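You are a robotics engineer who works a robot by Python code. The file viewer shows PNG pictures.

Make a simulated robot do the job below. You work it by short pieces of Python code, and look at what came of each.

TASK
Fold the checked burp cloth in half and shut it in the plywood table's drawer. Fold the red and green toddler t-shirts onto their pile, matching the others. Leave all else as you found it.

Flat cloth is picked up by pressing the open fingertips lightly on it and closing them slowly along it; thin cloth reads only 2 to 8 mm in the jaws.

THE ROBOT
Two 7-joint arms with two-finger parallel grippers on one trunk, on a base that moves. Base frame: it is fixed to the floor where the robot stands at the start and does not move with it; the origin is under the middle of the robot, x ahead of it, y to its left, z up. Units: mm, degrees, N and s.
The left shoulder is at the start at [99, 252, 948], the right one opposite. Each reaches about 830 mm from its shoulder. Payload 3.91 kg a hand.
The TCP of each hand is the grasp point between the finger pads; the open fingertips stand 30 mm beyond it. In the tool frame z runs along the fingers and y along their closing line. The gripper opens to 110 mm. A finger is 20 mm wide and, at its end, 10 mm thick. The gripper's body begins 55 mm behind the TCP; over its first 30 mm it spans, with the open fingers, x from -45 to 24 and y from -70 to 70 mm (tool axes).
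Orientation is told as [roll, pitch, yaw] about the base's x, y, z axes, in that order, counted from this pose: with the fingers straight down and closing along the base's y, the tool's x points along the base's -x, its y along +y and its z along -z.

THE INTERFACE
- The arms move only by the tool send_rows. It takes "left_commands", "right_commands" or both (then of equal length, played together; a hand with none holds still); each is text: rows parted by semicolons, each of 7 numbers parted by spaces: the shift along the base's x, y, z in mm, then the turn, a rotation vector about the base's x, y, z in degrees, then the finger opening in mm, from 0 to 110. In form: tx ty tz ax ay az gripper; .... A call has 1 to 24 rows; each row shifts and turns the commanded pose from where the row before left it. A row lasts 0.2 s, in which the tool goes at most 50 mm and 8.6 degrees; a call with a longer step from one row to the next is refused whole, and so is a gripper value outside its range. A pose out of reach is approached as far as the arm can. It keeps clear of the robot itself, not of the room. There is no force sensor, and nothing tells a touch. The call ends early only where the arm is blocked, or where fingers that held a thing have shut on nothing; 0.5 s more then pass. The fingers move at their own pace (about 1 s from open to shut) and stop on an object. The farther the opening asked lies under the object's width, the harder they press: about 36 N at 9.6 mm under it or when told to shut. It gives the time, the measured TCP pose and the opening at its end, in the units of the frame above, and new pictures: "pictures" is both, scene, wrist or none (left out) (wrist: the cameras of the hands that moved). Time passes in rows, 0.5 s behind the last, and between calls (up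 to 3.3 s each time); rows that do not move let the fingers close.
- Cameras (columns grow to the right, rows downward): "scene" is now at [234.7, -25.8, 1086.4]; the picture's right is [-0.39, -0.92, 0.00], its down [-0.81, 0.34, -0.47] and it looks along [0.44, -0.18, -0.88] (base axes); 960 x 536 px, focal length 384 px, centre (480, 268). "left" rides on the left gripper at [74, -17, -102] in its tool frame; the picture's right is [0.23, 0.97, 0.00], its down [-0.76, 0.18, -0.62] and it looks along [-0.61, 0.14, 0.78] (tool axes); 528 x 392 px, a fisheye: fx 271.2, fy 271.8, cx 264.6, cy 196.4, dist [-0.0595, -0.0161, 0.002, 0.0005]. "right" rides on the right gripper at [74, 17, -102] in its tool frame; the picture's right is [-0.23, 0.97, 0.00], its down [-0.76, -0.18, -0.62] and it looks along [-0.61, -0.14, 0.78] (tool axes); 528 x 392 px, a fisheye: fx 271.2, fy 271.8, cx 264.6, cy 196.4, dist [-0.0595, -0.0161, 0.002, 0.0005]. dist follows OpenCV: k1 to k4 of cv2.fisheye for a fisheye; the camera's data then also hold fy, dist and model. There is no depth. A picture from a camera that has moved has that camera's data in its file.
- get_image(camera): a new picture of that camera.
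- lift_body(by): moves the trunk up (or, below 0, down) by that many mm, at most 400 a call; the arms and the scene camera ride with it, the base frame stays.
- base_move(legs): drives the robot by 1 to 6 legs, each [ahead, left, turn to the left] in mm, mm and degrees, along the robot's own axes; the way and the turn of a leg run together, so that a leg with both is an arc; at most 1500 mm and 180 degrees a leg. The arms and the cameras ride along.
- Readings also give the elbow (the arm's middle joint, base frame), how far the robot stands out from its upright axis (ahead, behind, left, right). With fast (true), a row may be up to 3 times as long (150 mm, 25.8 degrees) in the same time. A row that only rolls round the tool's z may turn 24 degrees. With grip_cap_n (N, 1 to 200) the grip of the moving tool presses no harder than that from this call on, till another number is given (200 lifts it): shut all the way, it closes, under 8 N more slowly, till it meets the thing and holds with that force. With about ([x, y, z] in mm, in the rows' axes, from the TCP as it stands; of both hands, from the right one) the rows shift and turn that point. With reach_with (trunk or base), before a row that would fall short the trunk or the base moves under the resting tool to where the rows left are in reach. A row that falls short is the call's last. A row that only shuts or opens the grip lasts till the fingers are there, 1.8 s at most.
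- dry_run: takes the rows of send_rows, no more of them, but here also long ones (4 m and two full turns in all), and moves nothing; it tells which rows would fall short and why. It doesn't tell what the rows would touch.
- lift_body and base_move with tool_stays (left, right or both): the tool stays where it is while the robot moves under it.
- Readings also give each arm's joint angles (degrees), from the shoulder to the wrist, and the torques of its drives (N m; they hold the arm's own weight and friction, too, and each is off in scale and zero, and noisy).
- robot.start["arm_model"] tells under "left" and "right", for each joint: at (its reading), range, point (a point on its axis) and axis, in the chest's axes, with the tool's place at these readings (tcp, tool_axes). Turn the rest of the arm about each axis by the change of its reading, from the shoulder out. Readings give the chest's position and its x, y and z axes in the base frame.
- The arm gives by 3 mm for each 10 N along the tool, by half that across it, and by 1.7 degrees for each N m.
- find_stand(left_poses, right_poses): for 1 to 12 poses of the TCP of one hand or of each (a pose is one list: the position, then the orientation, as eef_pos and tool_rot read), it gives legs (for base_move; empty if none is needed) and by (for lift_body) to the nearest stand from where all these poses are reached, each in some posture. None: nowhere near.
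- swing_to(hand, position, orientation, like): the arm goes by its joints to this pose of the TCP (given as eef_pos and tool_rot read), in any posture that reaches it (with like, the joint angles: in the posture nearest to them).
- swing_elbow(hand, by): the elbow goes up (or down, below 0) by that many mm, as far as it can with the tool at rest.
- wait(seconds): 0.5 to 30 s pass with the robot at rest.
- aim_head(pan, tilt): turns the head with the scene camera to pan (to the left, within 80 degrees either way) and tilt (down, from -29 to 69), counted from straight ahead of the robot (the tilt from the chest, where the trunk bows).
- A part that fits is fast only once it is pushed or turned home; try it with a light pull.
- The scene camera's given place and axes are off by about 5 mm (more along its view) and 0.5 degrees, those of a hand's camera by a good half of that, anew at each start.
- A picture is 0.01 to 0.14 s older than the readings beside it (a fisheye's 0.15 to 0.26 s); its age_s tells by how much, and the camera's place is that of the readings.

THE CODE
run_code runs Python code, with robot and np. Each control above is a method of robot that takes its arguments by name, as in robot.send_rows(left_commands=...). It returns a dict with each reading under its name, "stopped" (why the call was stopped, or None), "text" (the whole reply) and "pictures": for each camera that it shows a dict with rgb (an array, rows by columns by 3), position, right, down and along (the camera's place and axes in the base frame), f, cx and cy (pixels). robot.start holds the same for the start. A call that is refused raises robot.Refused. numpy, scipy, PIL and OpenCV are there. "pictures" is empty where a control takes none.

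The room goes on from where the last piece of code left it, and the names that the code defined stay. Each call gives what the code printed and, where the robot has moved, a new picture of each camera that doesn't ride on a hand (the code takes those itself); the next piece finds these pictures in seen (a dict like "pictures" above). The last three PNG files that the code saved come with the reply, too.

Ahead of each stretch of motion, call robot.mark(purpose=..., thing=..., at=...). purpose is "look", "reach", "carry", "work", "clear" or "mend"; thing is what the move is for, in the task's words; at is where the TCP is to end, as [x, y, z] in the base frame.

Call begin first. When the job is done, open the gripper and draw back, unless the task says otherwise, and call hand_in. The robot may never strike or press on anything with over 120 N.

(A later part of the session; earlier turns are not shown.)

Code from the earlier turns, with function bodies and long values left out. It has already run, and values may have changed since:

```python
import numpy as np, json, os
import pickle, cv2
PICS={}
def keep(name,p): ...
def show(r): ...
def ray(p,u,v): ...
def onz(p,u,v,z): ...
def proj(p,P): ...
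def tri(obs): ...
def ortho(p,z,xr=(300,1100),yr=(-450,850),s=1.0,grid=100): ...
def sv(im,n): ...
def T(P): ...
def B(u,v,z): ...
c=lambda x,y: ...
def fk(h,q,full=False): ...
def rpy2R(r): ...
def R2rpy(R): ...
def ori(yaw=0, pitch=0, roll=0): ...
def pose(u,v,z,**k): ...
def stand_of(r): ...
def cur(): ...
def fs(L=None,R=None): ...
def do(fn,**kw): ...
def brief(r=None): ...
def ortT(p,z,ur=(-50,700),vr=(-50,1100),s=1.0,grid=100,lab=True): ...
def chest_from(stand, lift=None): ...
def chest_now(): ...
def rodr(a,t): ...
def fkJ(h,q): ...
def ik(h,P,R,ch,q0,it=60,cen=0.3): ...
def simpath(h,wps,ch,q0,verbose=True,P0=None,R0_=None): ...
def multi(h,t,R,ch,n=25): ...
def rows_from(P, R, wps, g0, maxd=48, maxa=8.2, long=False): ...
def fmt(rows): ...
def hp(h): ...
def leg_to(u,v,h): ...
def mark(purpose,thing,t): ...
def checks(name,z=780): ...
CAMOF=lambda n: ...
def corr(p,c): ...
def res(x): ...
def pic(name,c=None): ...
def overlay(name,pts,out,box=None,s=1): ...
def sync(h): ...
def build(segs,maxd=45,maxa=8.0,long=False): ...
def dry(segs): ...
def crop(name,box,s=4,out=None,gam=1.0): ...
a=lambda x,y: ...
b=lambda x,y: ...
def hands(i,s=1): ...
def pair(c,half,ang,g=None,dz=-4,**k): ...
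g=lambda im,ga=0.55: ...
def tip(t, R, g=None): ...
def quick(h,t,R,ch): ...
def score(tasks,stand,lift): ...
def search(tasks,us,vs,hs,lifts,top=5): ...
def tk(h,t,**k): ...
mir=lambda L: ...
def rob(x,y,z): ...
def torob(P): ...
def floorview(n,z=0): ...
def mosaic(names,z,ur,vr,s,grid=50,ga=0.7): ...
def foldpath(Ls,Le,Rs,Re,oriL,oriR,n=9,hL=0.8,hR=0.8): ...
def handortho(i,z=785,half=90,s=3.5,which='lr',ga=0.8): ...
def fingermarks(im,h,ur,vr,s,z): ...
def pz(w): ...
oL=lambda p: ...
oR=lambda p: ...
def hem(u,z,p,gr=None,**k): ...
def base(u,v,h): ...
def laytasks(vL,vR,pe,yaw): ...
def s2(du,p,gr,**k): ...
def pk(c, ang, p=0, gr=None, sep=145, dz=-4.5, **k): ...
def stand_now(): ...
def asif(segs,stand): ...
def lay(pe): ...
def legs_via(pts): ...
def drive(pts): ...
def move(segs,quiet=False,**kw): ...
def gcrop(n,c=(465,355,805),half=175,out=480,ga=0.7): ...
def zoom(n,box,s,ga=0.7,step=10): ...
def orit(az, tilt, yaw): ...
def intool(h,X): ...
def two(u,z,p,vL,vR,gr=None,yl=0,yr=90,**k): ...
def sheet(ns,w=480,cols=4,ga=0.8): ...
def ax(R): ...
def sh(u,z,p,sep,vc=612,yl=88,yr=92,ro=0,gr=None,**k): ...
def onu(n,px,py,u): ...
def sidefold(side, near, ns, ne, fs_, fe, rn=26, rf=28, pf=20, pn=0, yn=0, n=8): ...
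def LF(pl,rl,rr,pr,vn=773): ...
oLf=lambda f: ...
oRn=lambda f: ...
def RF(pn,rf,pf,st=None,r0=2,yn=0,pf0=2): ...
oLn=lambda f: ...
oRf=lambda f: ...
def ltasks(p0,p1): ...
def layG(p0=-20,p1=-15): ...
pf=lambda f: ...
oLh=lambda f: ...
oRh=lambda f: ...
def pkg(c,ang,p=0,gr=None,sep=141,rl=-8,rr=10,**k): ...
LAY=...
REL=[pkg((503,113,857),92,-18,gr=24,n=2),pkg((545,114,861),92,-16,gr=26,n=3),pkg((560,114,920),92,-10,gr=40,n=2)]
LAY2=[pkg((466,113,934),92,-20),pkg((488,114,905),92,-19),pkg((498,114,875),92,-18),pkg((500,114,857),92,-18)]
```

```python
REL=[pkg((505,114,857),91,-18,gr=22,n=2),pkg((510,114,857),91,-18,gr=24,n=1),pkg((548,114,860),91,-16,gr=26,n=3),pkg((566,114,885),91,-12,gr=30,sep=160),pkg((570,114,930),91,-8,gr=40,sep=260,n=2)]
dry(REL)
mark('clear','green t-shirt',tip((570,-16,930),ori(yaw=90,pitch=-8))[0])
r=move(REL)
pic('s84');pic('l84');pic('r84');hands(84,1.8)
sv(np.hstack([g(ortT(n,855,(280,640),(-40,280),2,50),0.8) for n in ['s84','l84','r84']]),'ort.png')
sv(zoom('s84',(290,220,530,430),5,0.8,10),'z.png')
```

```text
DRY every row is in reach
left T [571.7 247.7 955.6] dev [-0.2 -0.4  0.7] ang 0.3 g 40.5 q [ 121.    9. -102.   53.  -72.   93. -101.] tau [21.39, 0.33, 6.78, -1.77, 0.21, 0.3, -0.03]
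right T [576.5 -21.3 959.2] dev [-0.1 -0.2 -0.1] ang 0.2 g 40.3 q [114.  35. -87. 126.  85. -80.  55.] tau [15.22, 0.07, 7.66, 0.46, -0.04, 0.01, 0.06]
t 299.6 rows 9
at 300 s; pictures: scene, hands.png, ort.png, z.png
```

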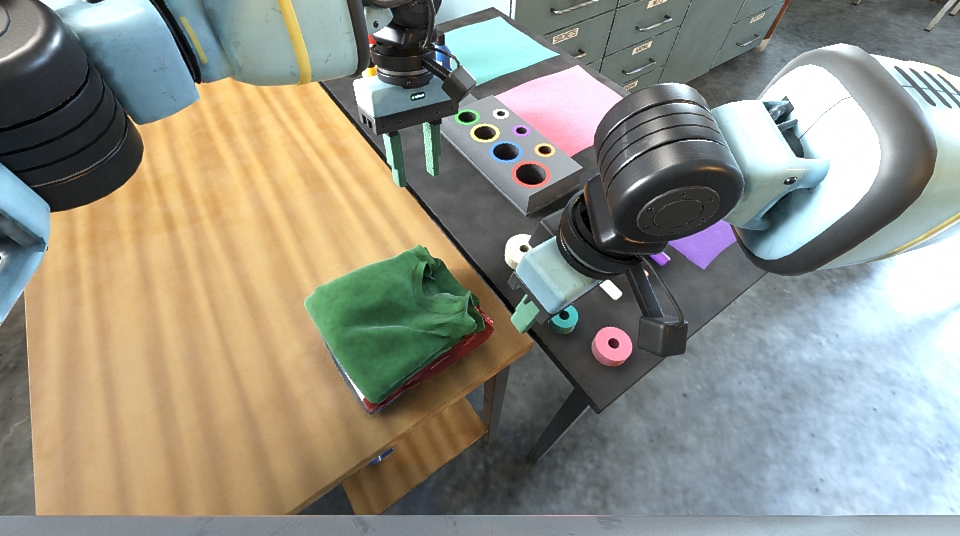

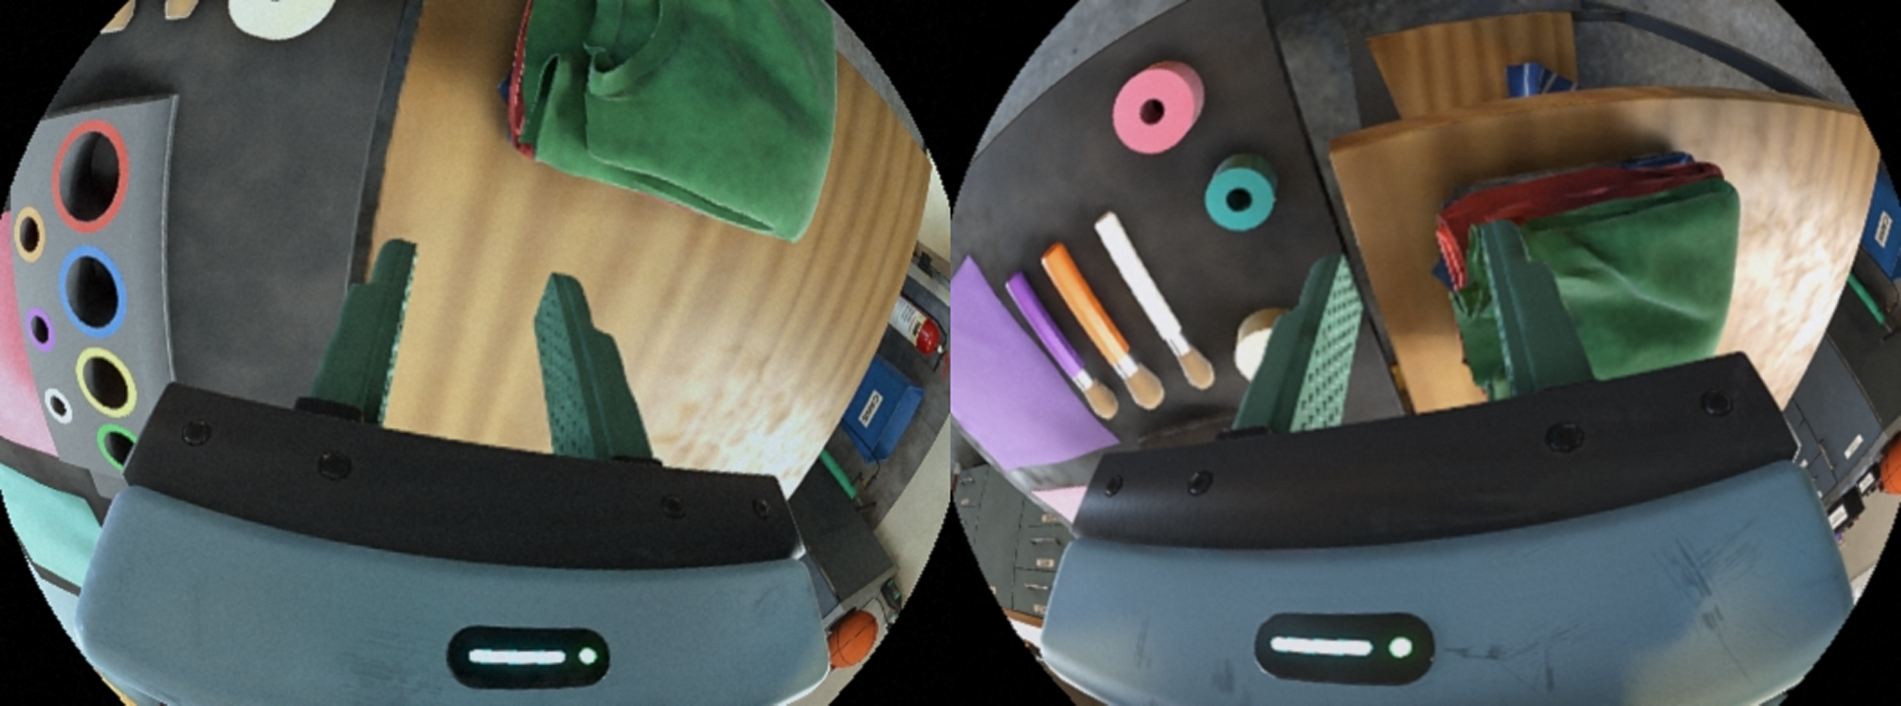

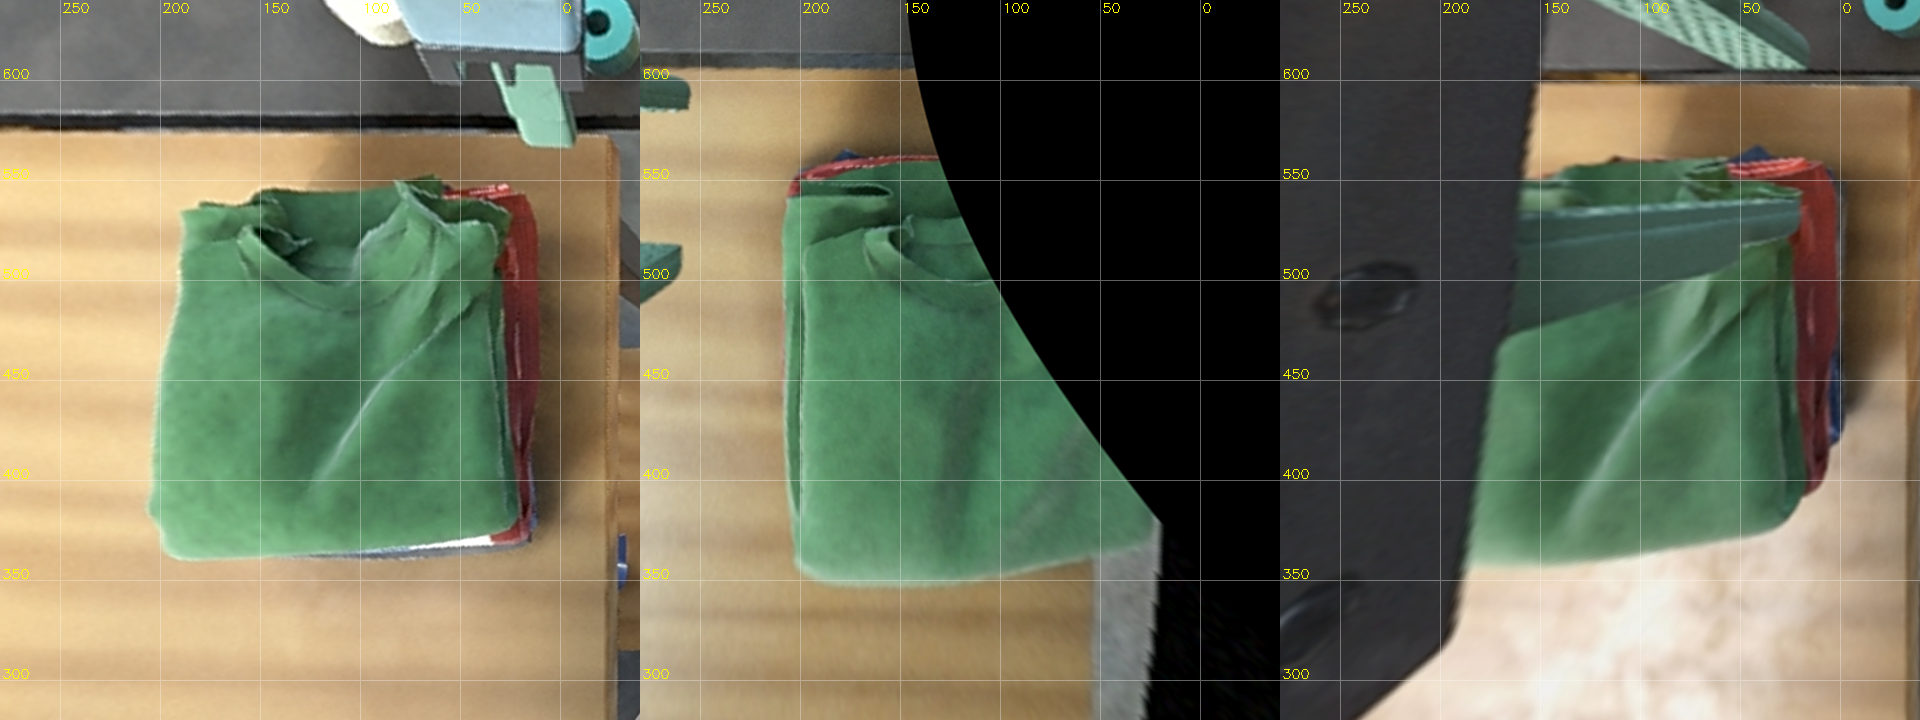

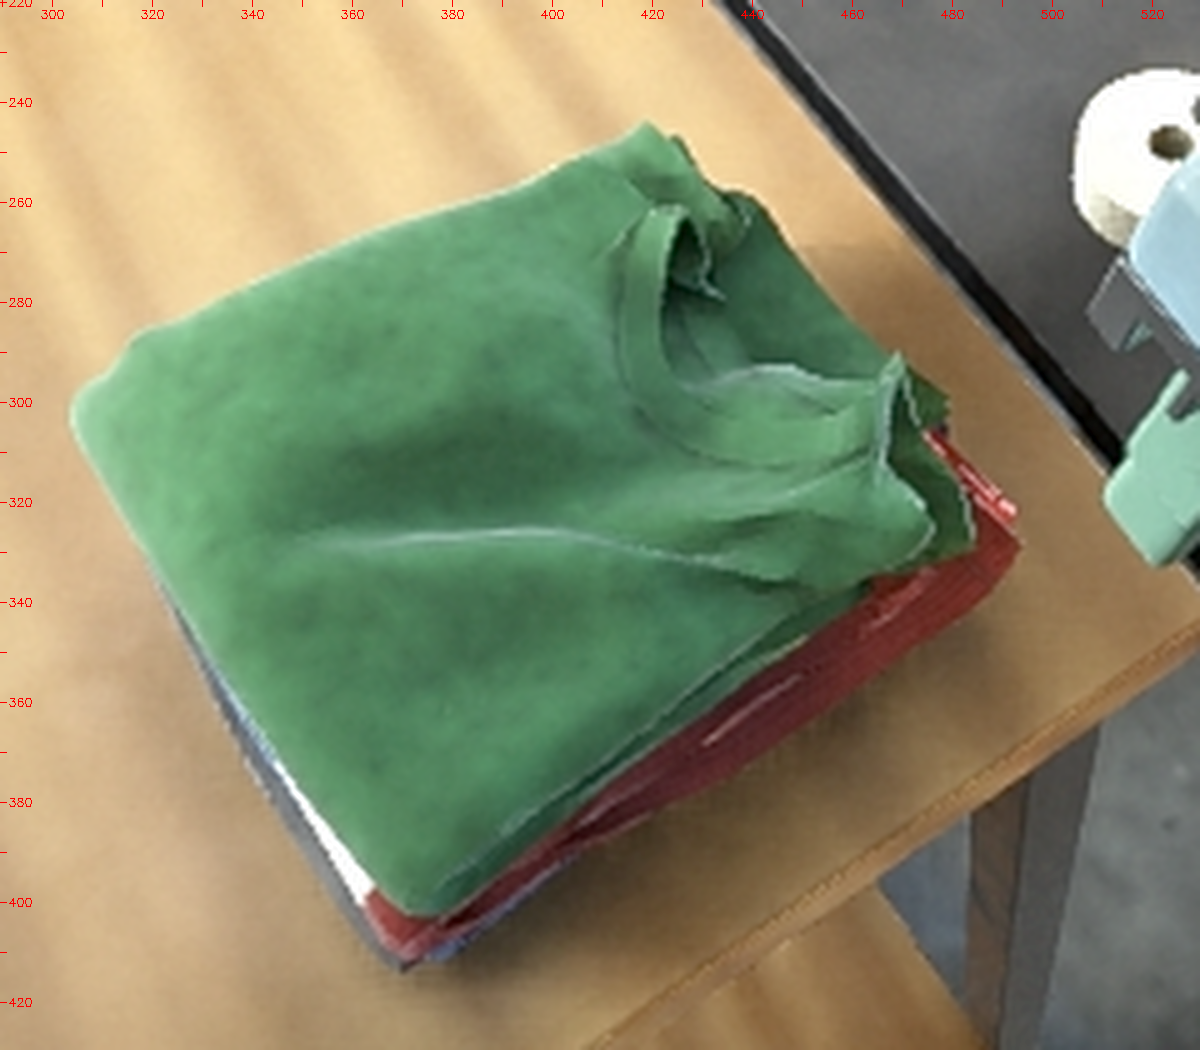

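```python
sv(zoom('r84',(250,60,460,240),6,0.7,10),'zr.png')
sv(zoom('l84',(260,0,480,150),6,0.7,10),'zl.png')
```

```text
at 300 s; pictures: zr.png, zl.png
```

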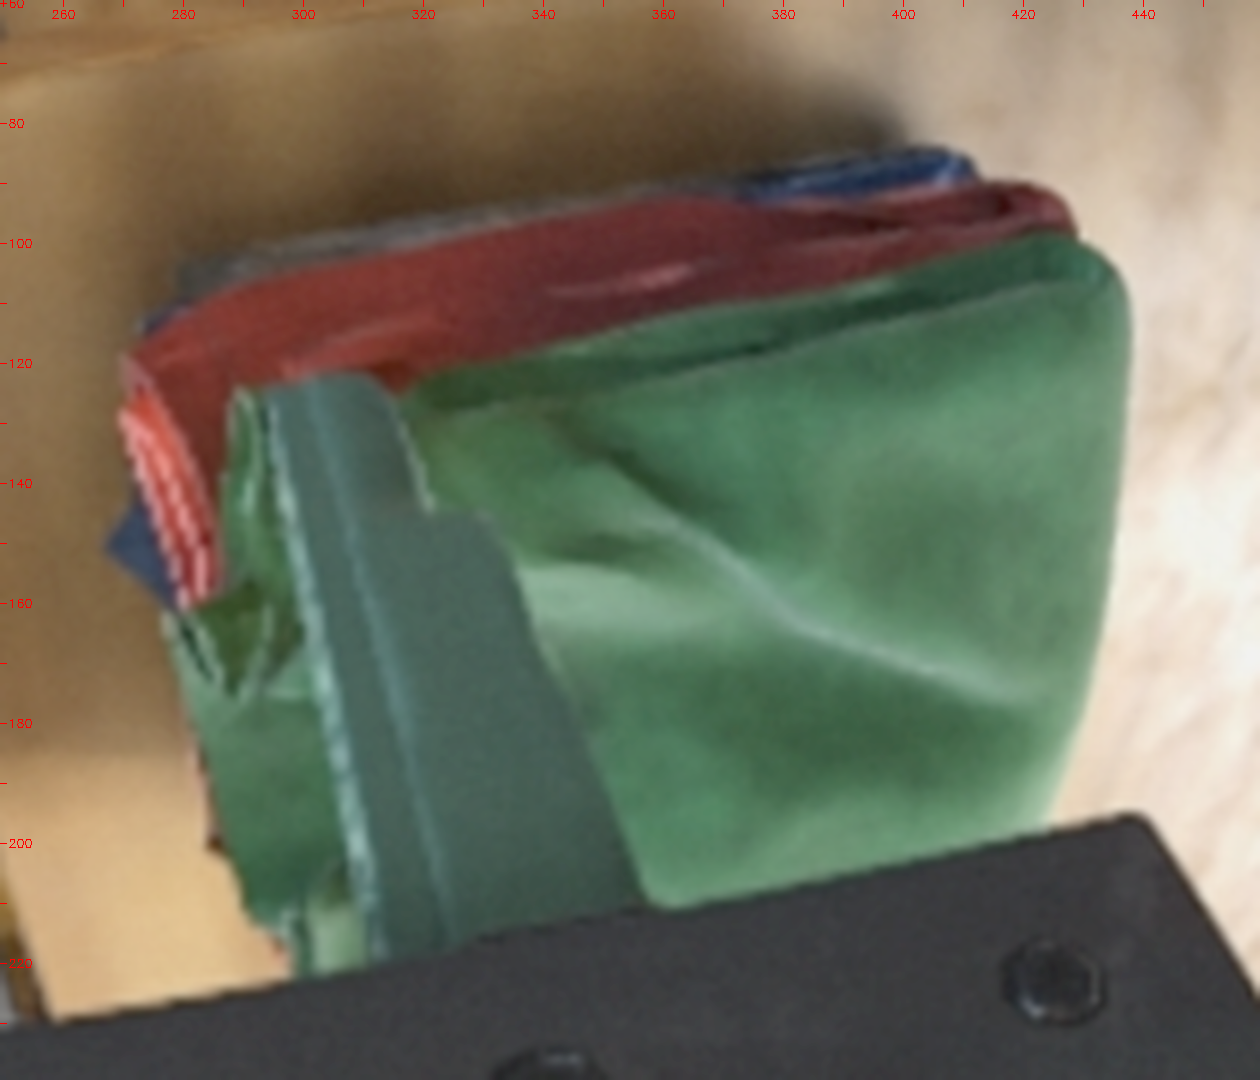

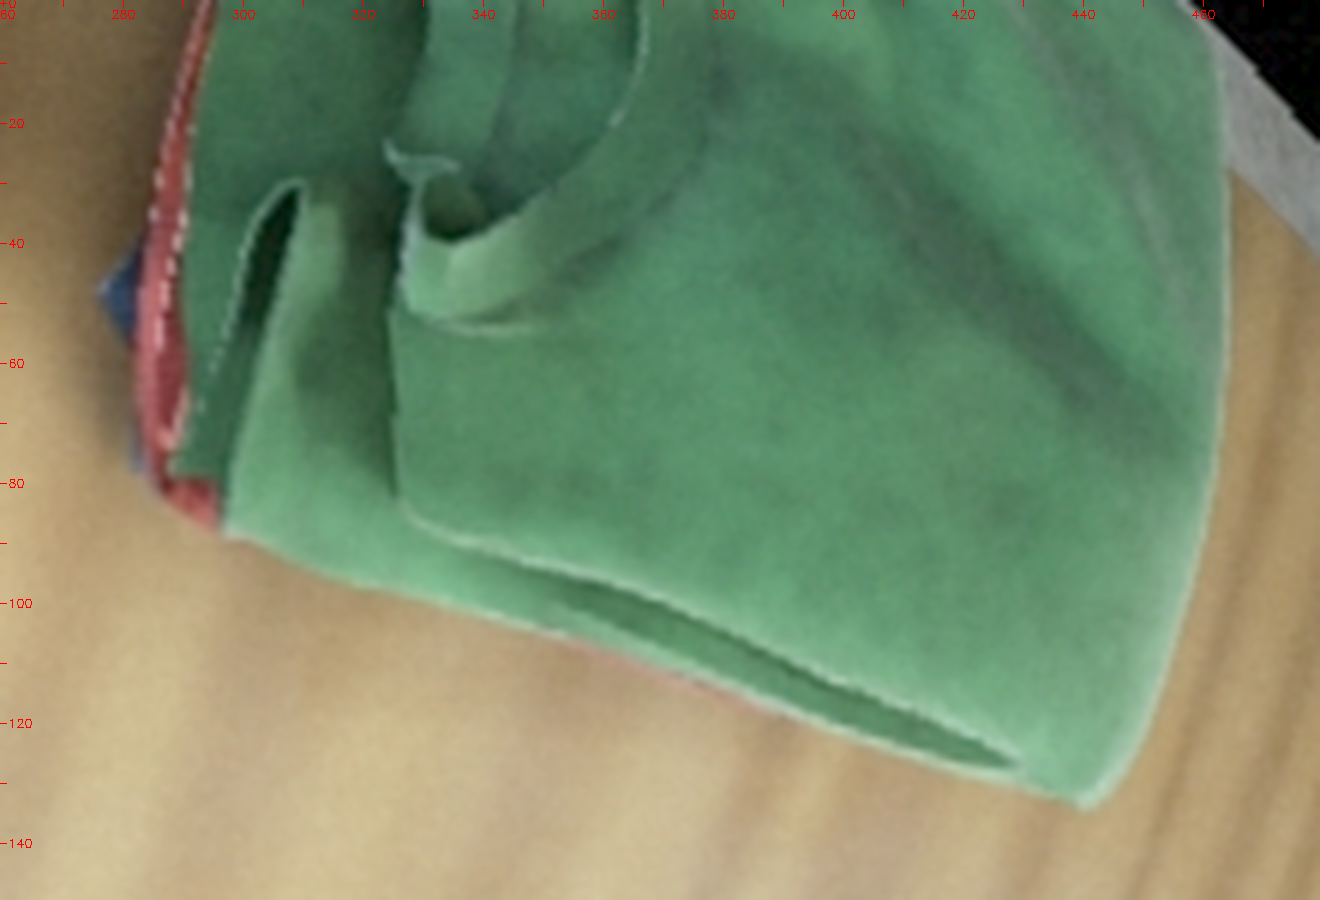

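```python
for nm,obs in [('hemL',[('s84',419,244),('l84',297,88)]),('collarL',[('s84',424,261),('l84',329,42)]),('collar kink',[('s84',434,279),('l84',324,24)]),('neck bottom',[('s84',423,294),('l84',366,8)]),('foldL',[('s84',316,287),('l84',440,133)]),
               ('ridge',[('s84',395,326),('r84',381,163)]),('ridge end',[('s84',355,329),('r84',415,175)]),('foldR',[('s84',376,401),('r84',432,105)]),('collarR',[('s84',469,291),('r84',288,175)]),('hemR',[('s84',484,328),('r84',289,124)]),('redR',[('s84',493,328),('r84',270,119)])]:
    X,e=tri(obs); print(nm,T(X).round(),e)
```

```text
hemL [538. 206. 836.] [3.3, 3.3]
collarL [525. 159. 855.] [0.3, 0.3]
collar kink [525. 140. 832.] [1.3, 1.3]
neck bottom [497. 113. 854.] [1.2, 1.2]
foldL [383. 198. 871.] [3.5, 3.5]
ridge [444.  97. 850.] [1.1, 1.1]
ridge end [401. 114. 867.] [1.4, 1.4]
foldR [381.  28. 850.] [2.2, 2.2]
collarR [552.  86. 845.] [0.1, 0.1]
hemR [540.  35. 831.] [0.0, 0.0]
redR [556.  34. 814.] [0.5, 0.5]
at 300 s; pictures: none, as the robot has not moved
```

```python
S=[dict(L=tip((330,260,1040),ori(yaw=80,roll=-5,pitch=10),90),R=tip((690,-60,1030),ori(yaw=80,roll=10,pitch=5),90))]
dry(S)
mark('clear','green t-shirt',S[0]['R'][0])
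r=move(S)
pic('s85');pic('l85');pic('r85');hands(85,1.6)
sv(g(cv2.resize(PICS['s85']['rgb'],None,fx=1.6,fy=1.6,interpolation=cv2.INTER_CUBIC),0.8),'scene.png')
sv(np.hstack([g(ortT(n,790,(560,1150),(-150,850),0.8,100),0.8) for n in ['s53','s85']]),'ort.png')
```

```text
DRY every row is in reach
left T [ 323.6  261.4 1070.5] dev [-1.2 -1.1  1.1] ang 0.3 g 89.7 q [ 136.   63.  -96.  108.  -71.   89. -108.] tau [12.91, -3.31, 9.13, -2.35, 0.22, -0.14, 0.0]
right T [ 686.6  -65.9 1060.2] dev [-0.8 -0.7  0.8] ang 0.2 g 90.2 q [126.  49. -81. 128.  95. -95.  54.] tau [13.85, -0.88, 7.3, -1.72, -0.06, -0.11, 0.04]
t 301.5 rows 7
at 301 s; pictures: scene, hands.png, scene.png, ort.png
```

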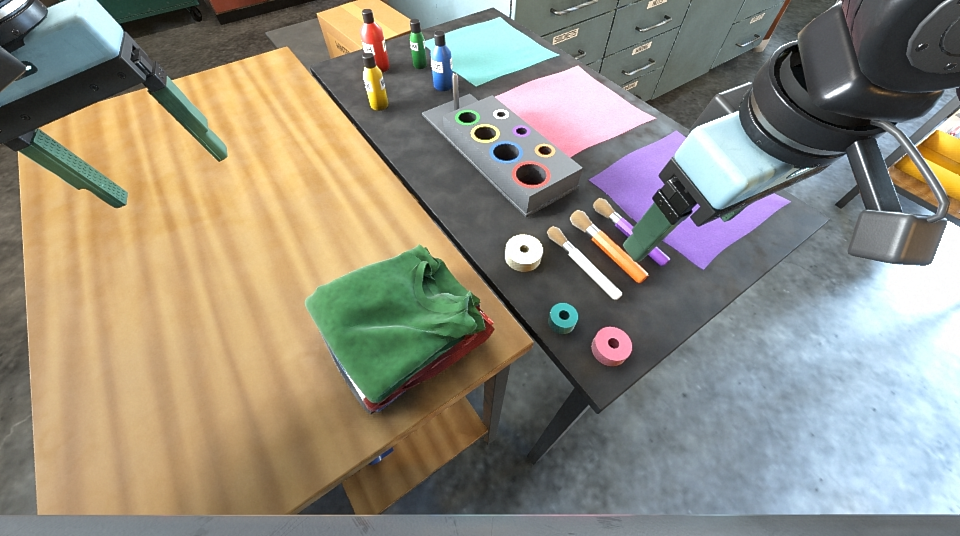

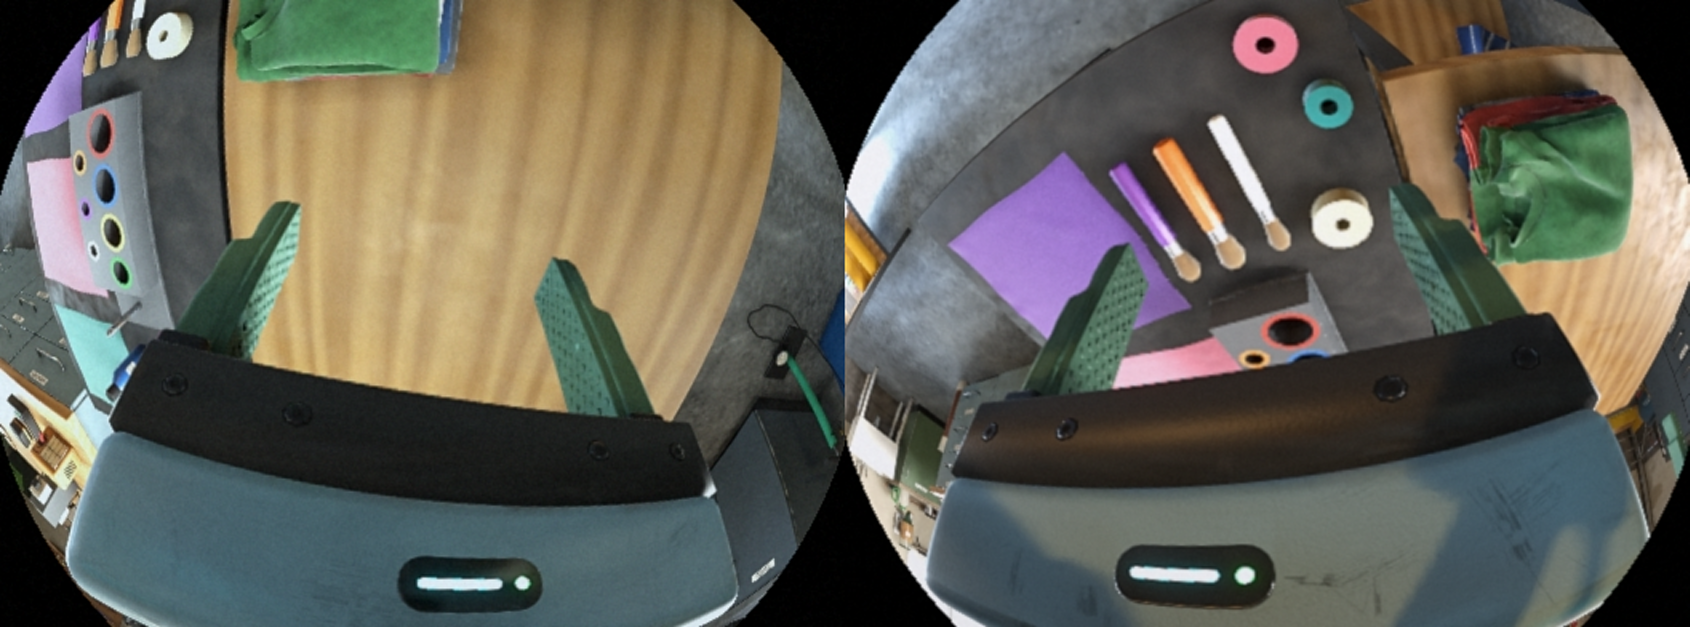

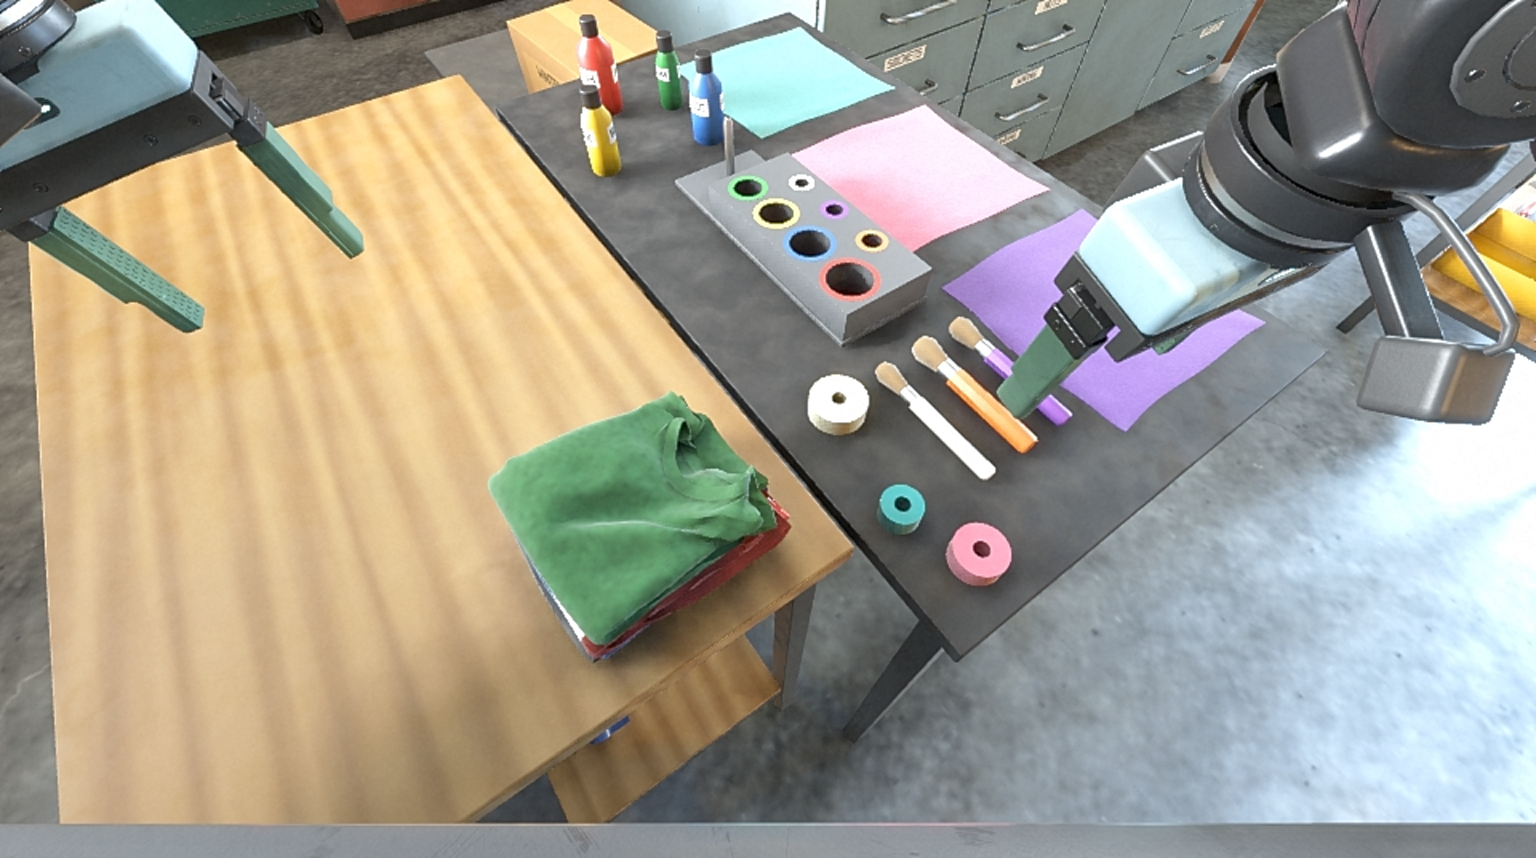

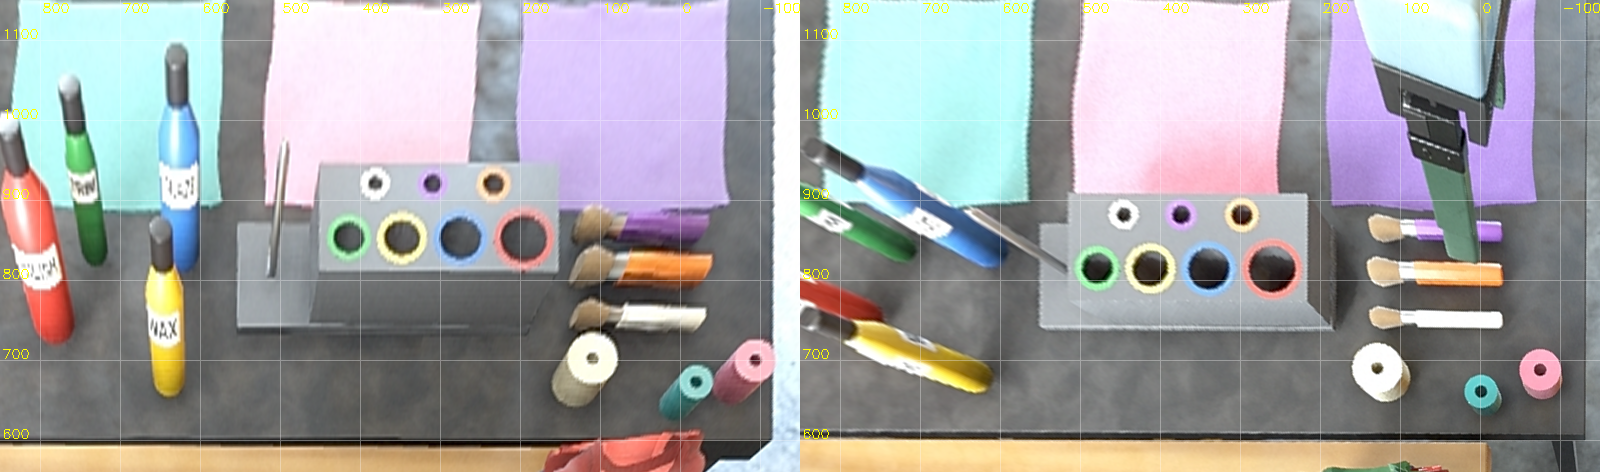

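```python
sv(np.vstack([g(PICS['s0']['rgb'],0.6),g(PICS['s1']['rgb'],0.6)]),'a.png')
sv(np.vstack([g(PICS['s3']['rgb'],0.7),g(PICS['s18']['rgb'],0.7)]),'b.png')
sv(np.hstack([g(ortT(n,745,(-150,150),(-50,600),1.2,50),0.7) for n in ['s85','l85']]),'c.png')
```

```text
at 301 s; pictures: a.png, b.png, c.png
```

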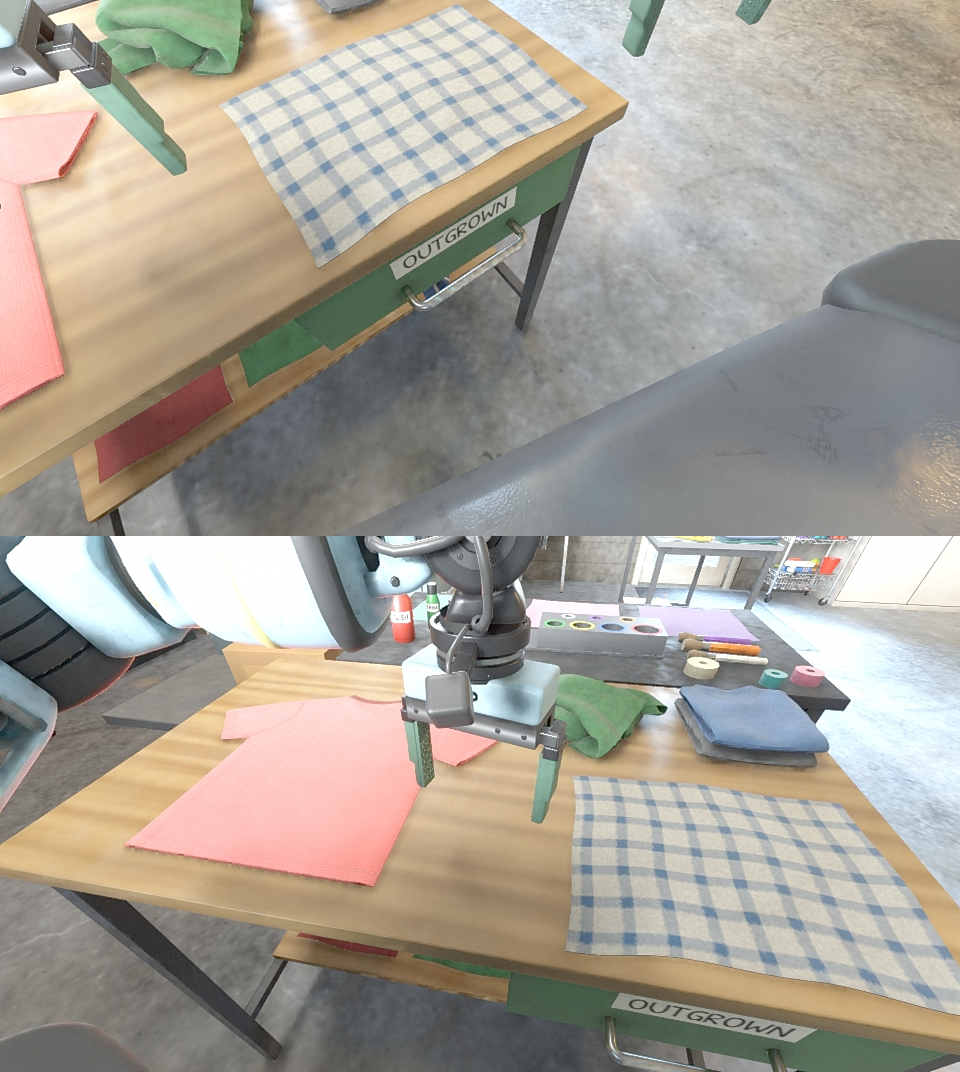

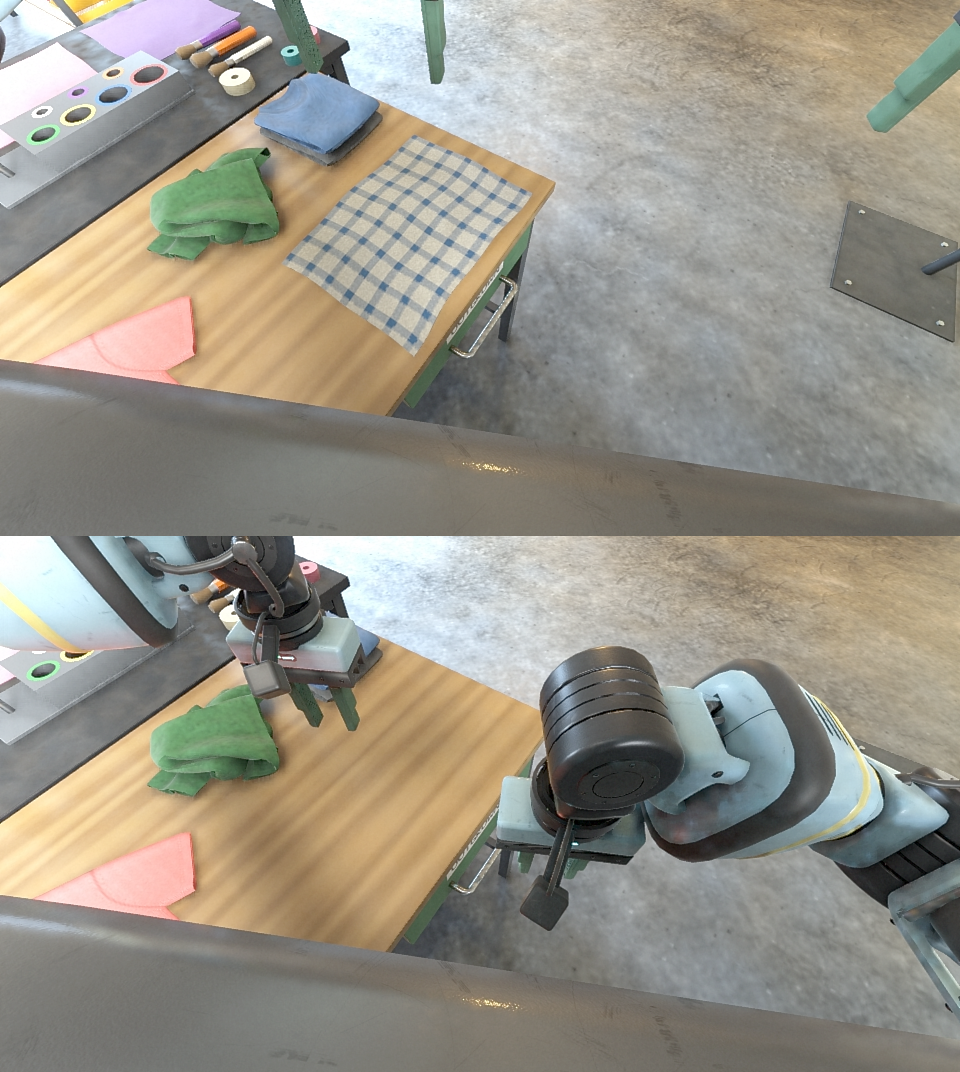

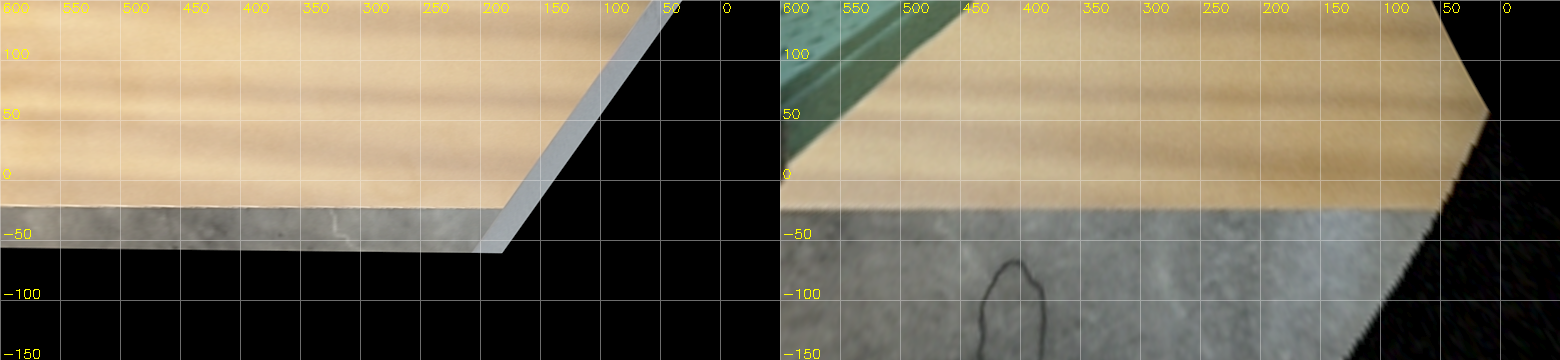

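Request:
hand_in()

```text
Handed in.
```

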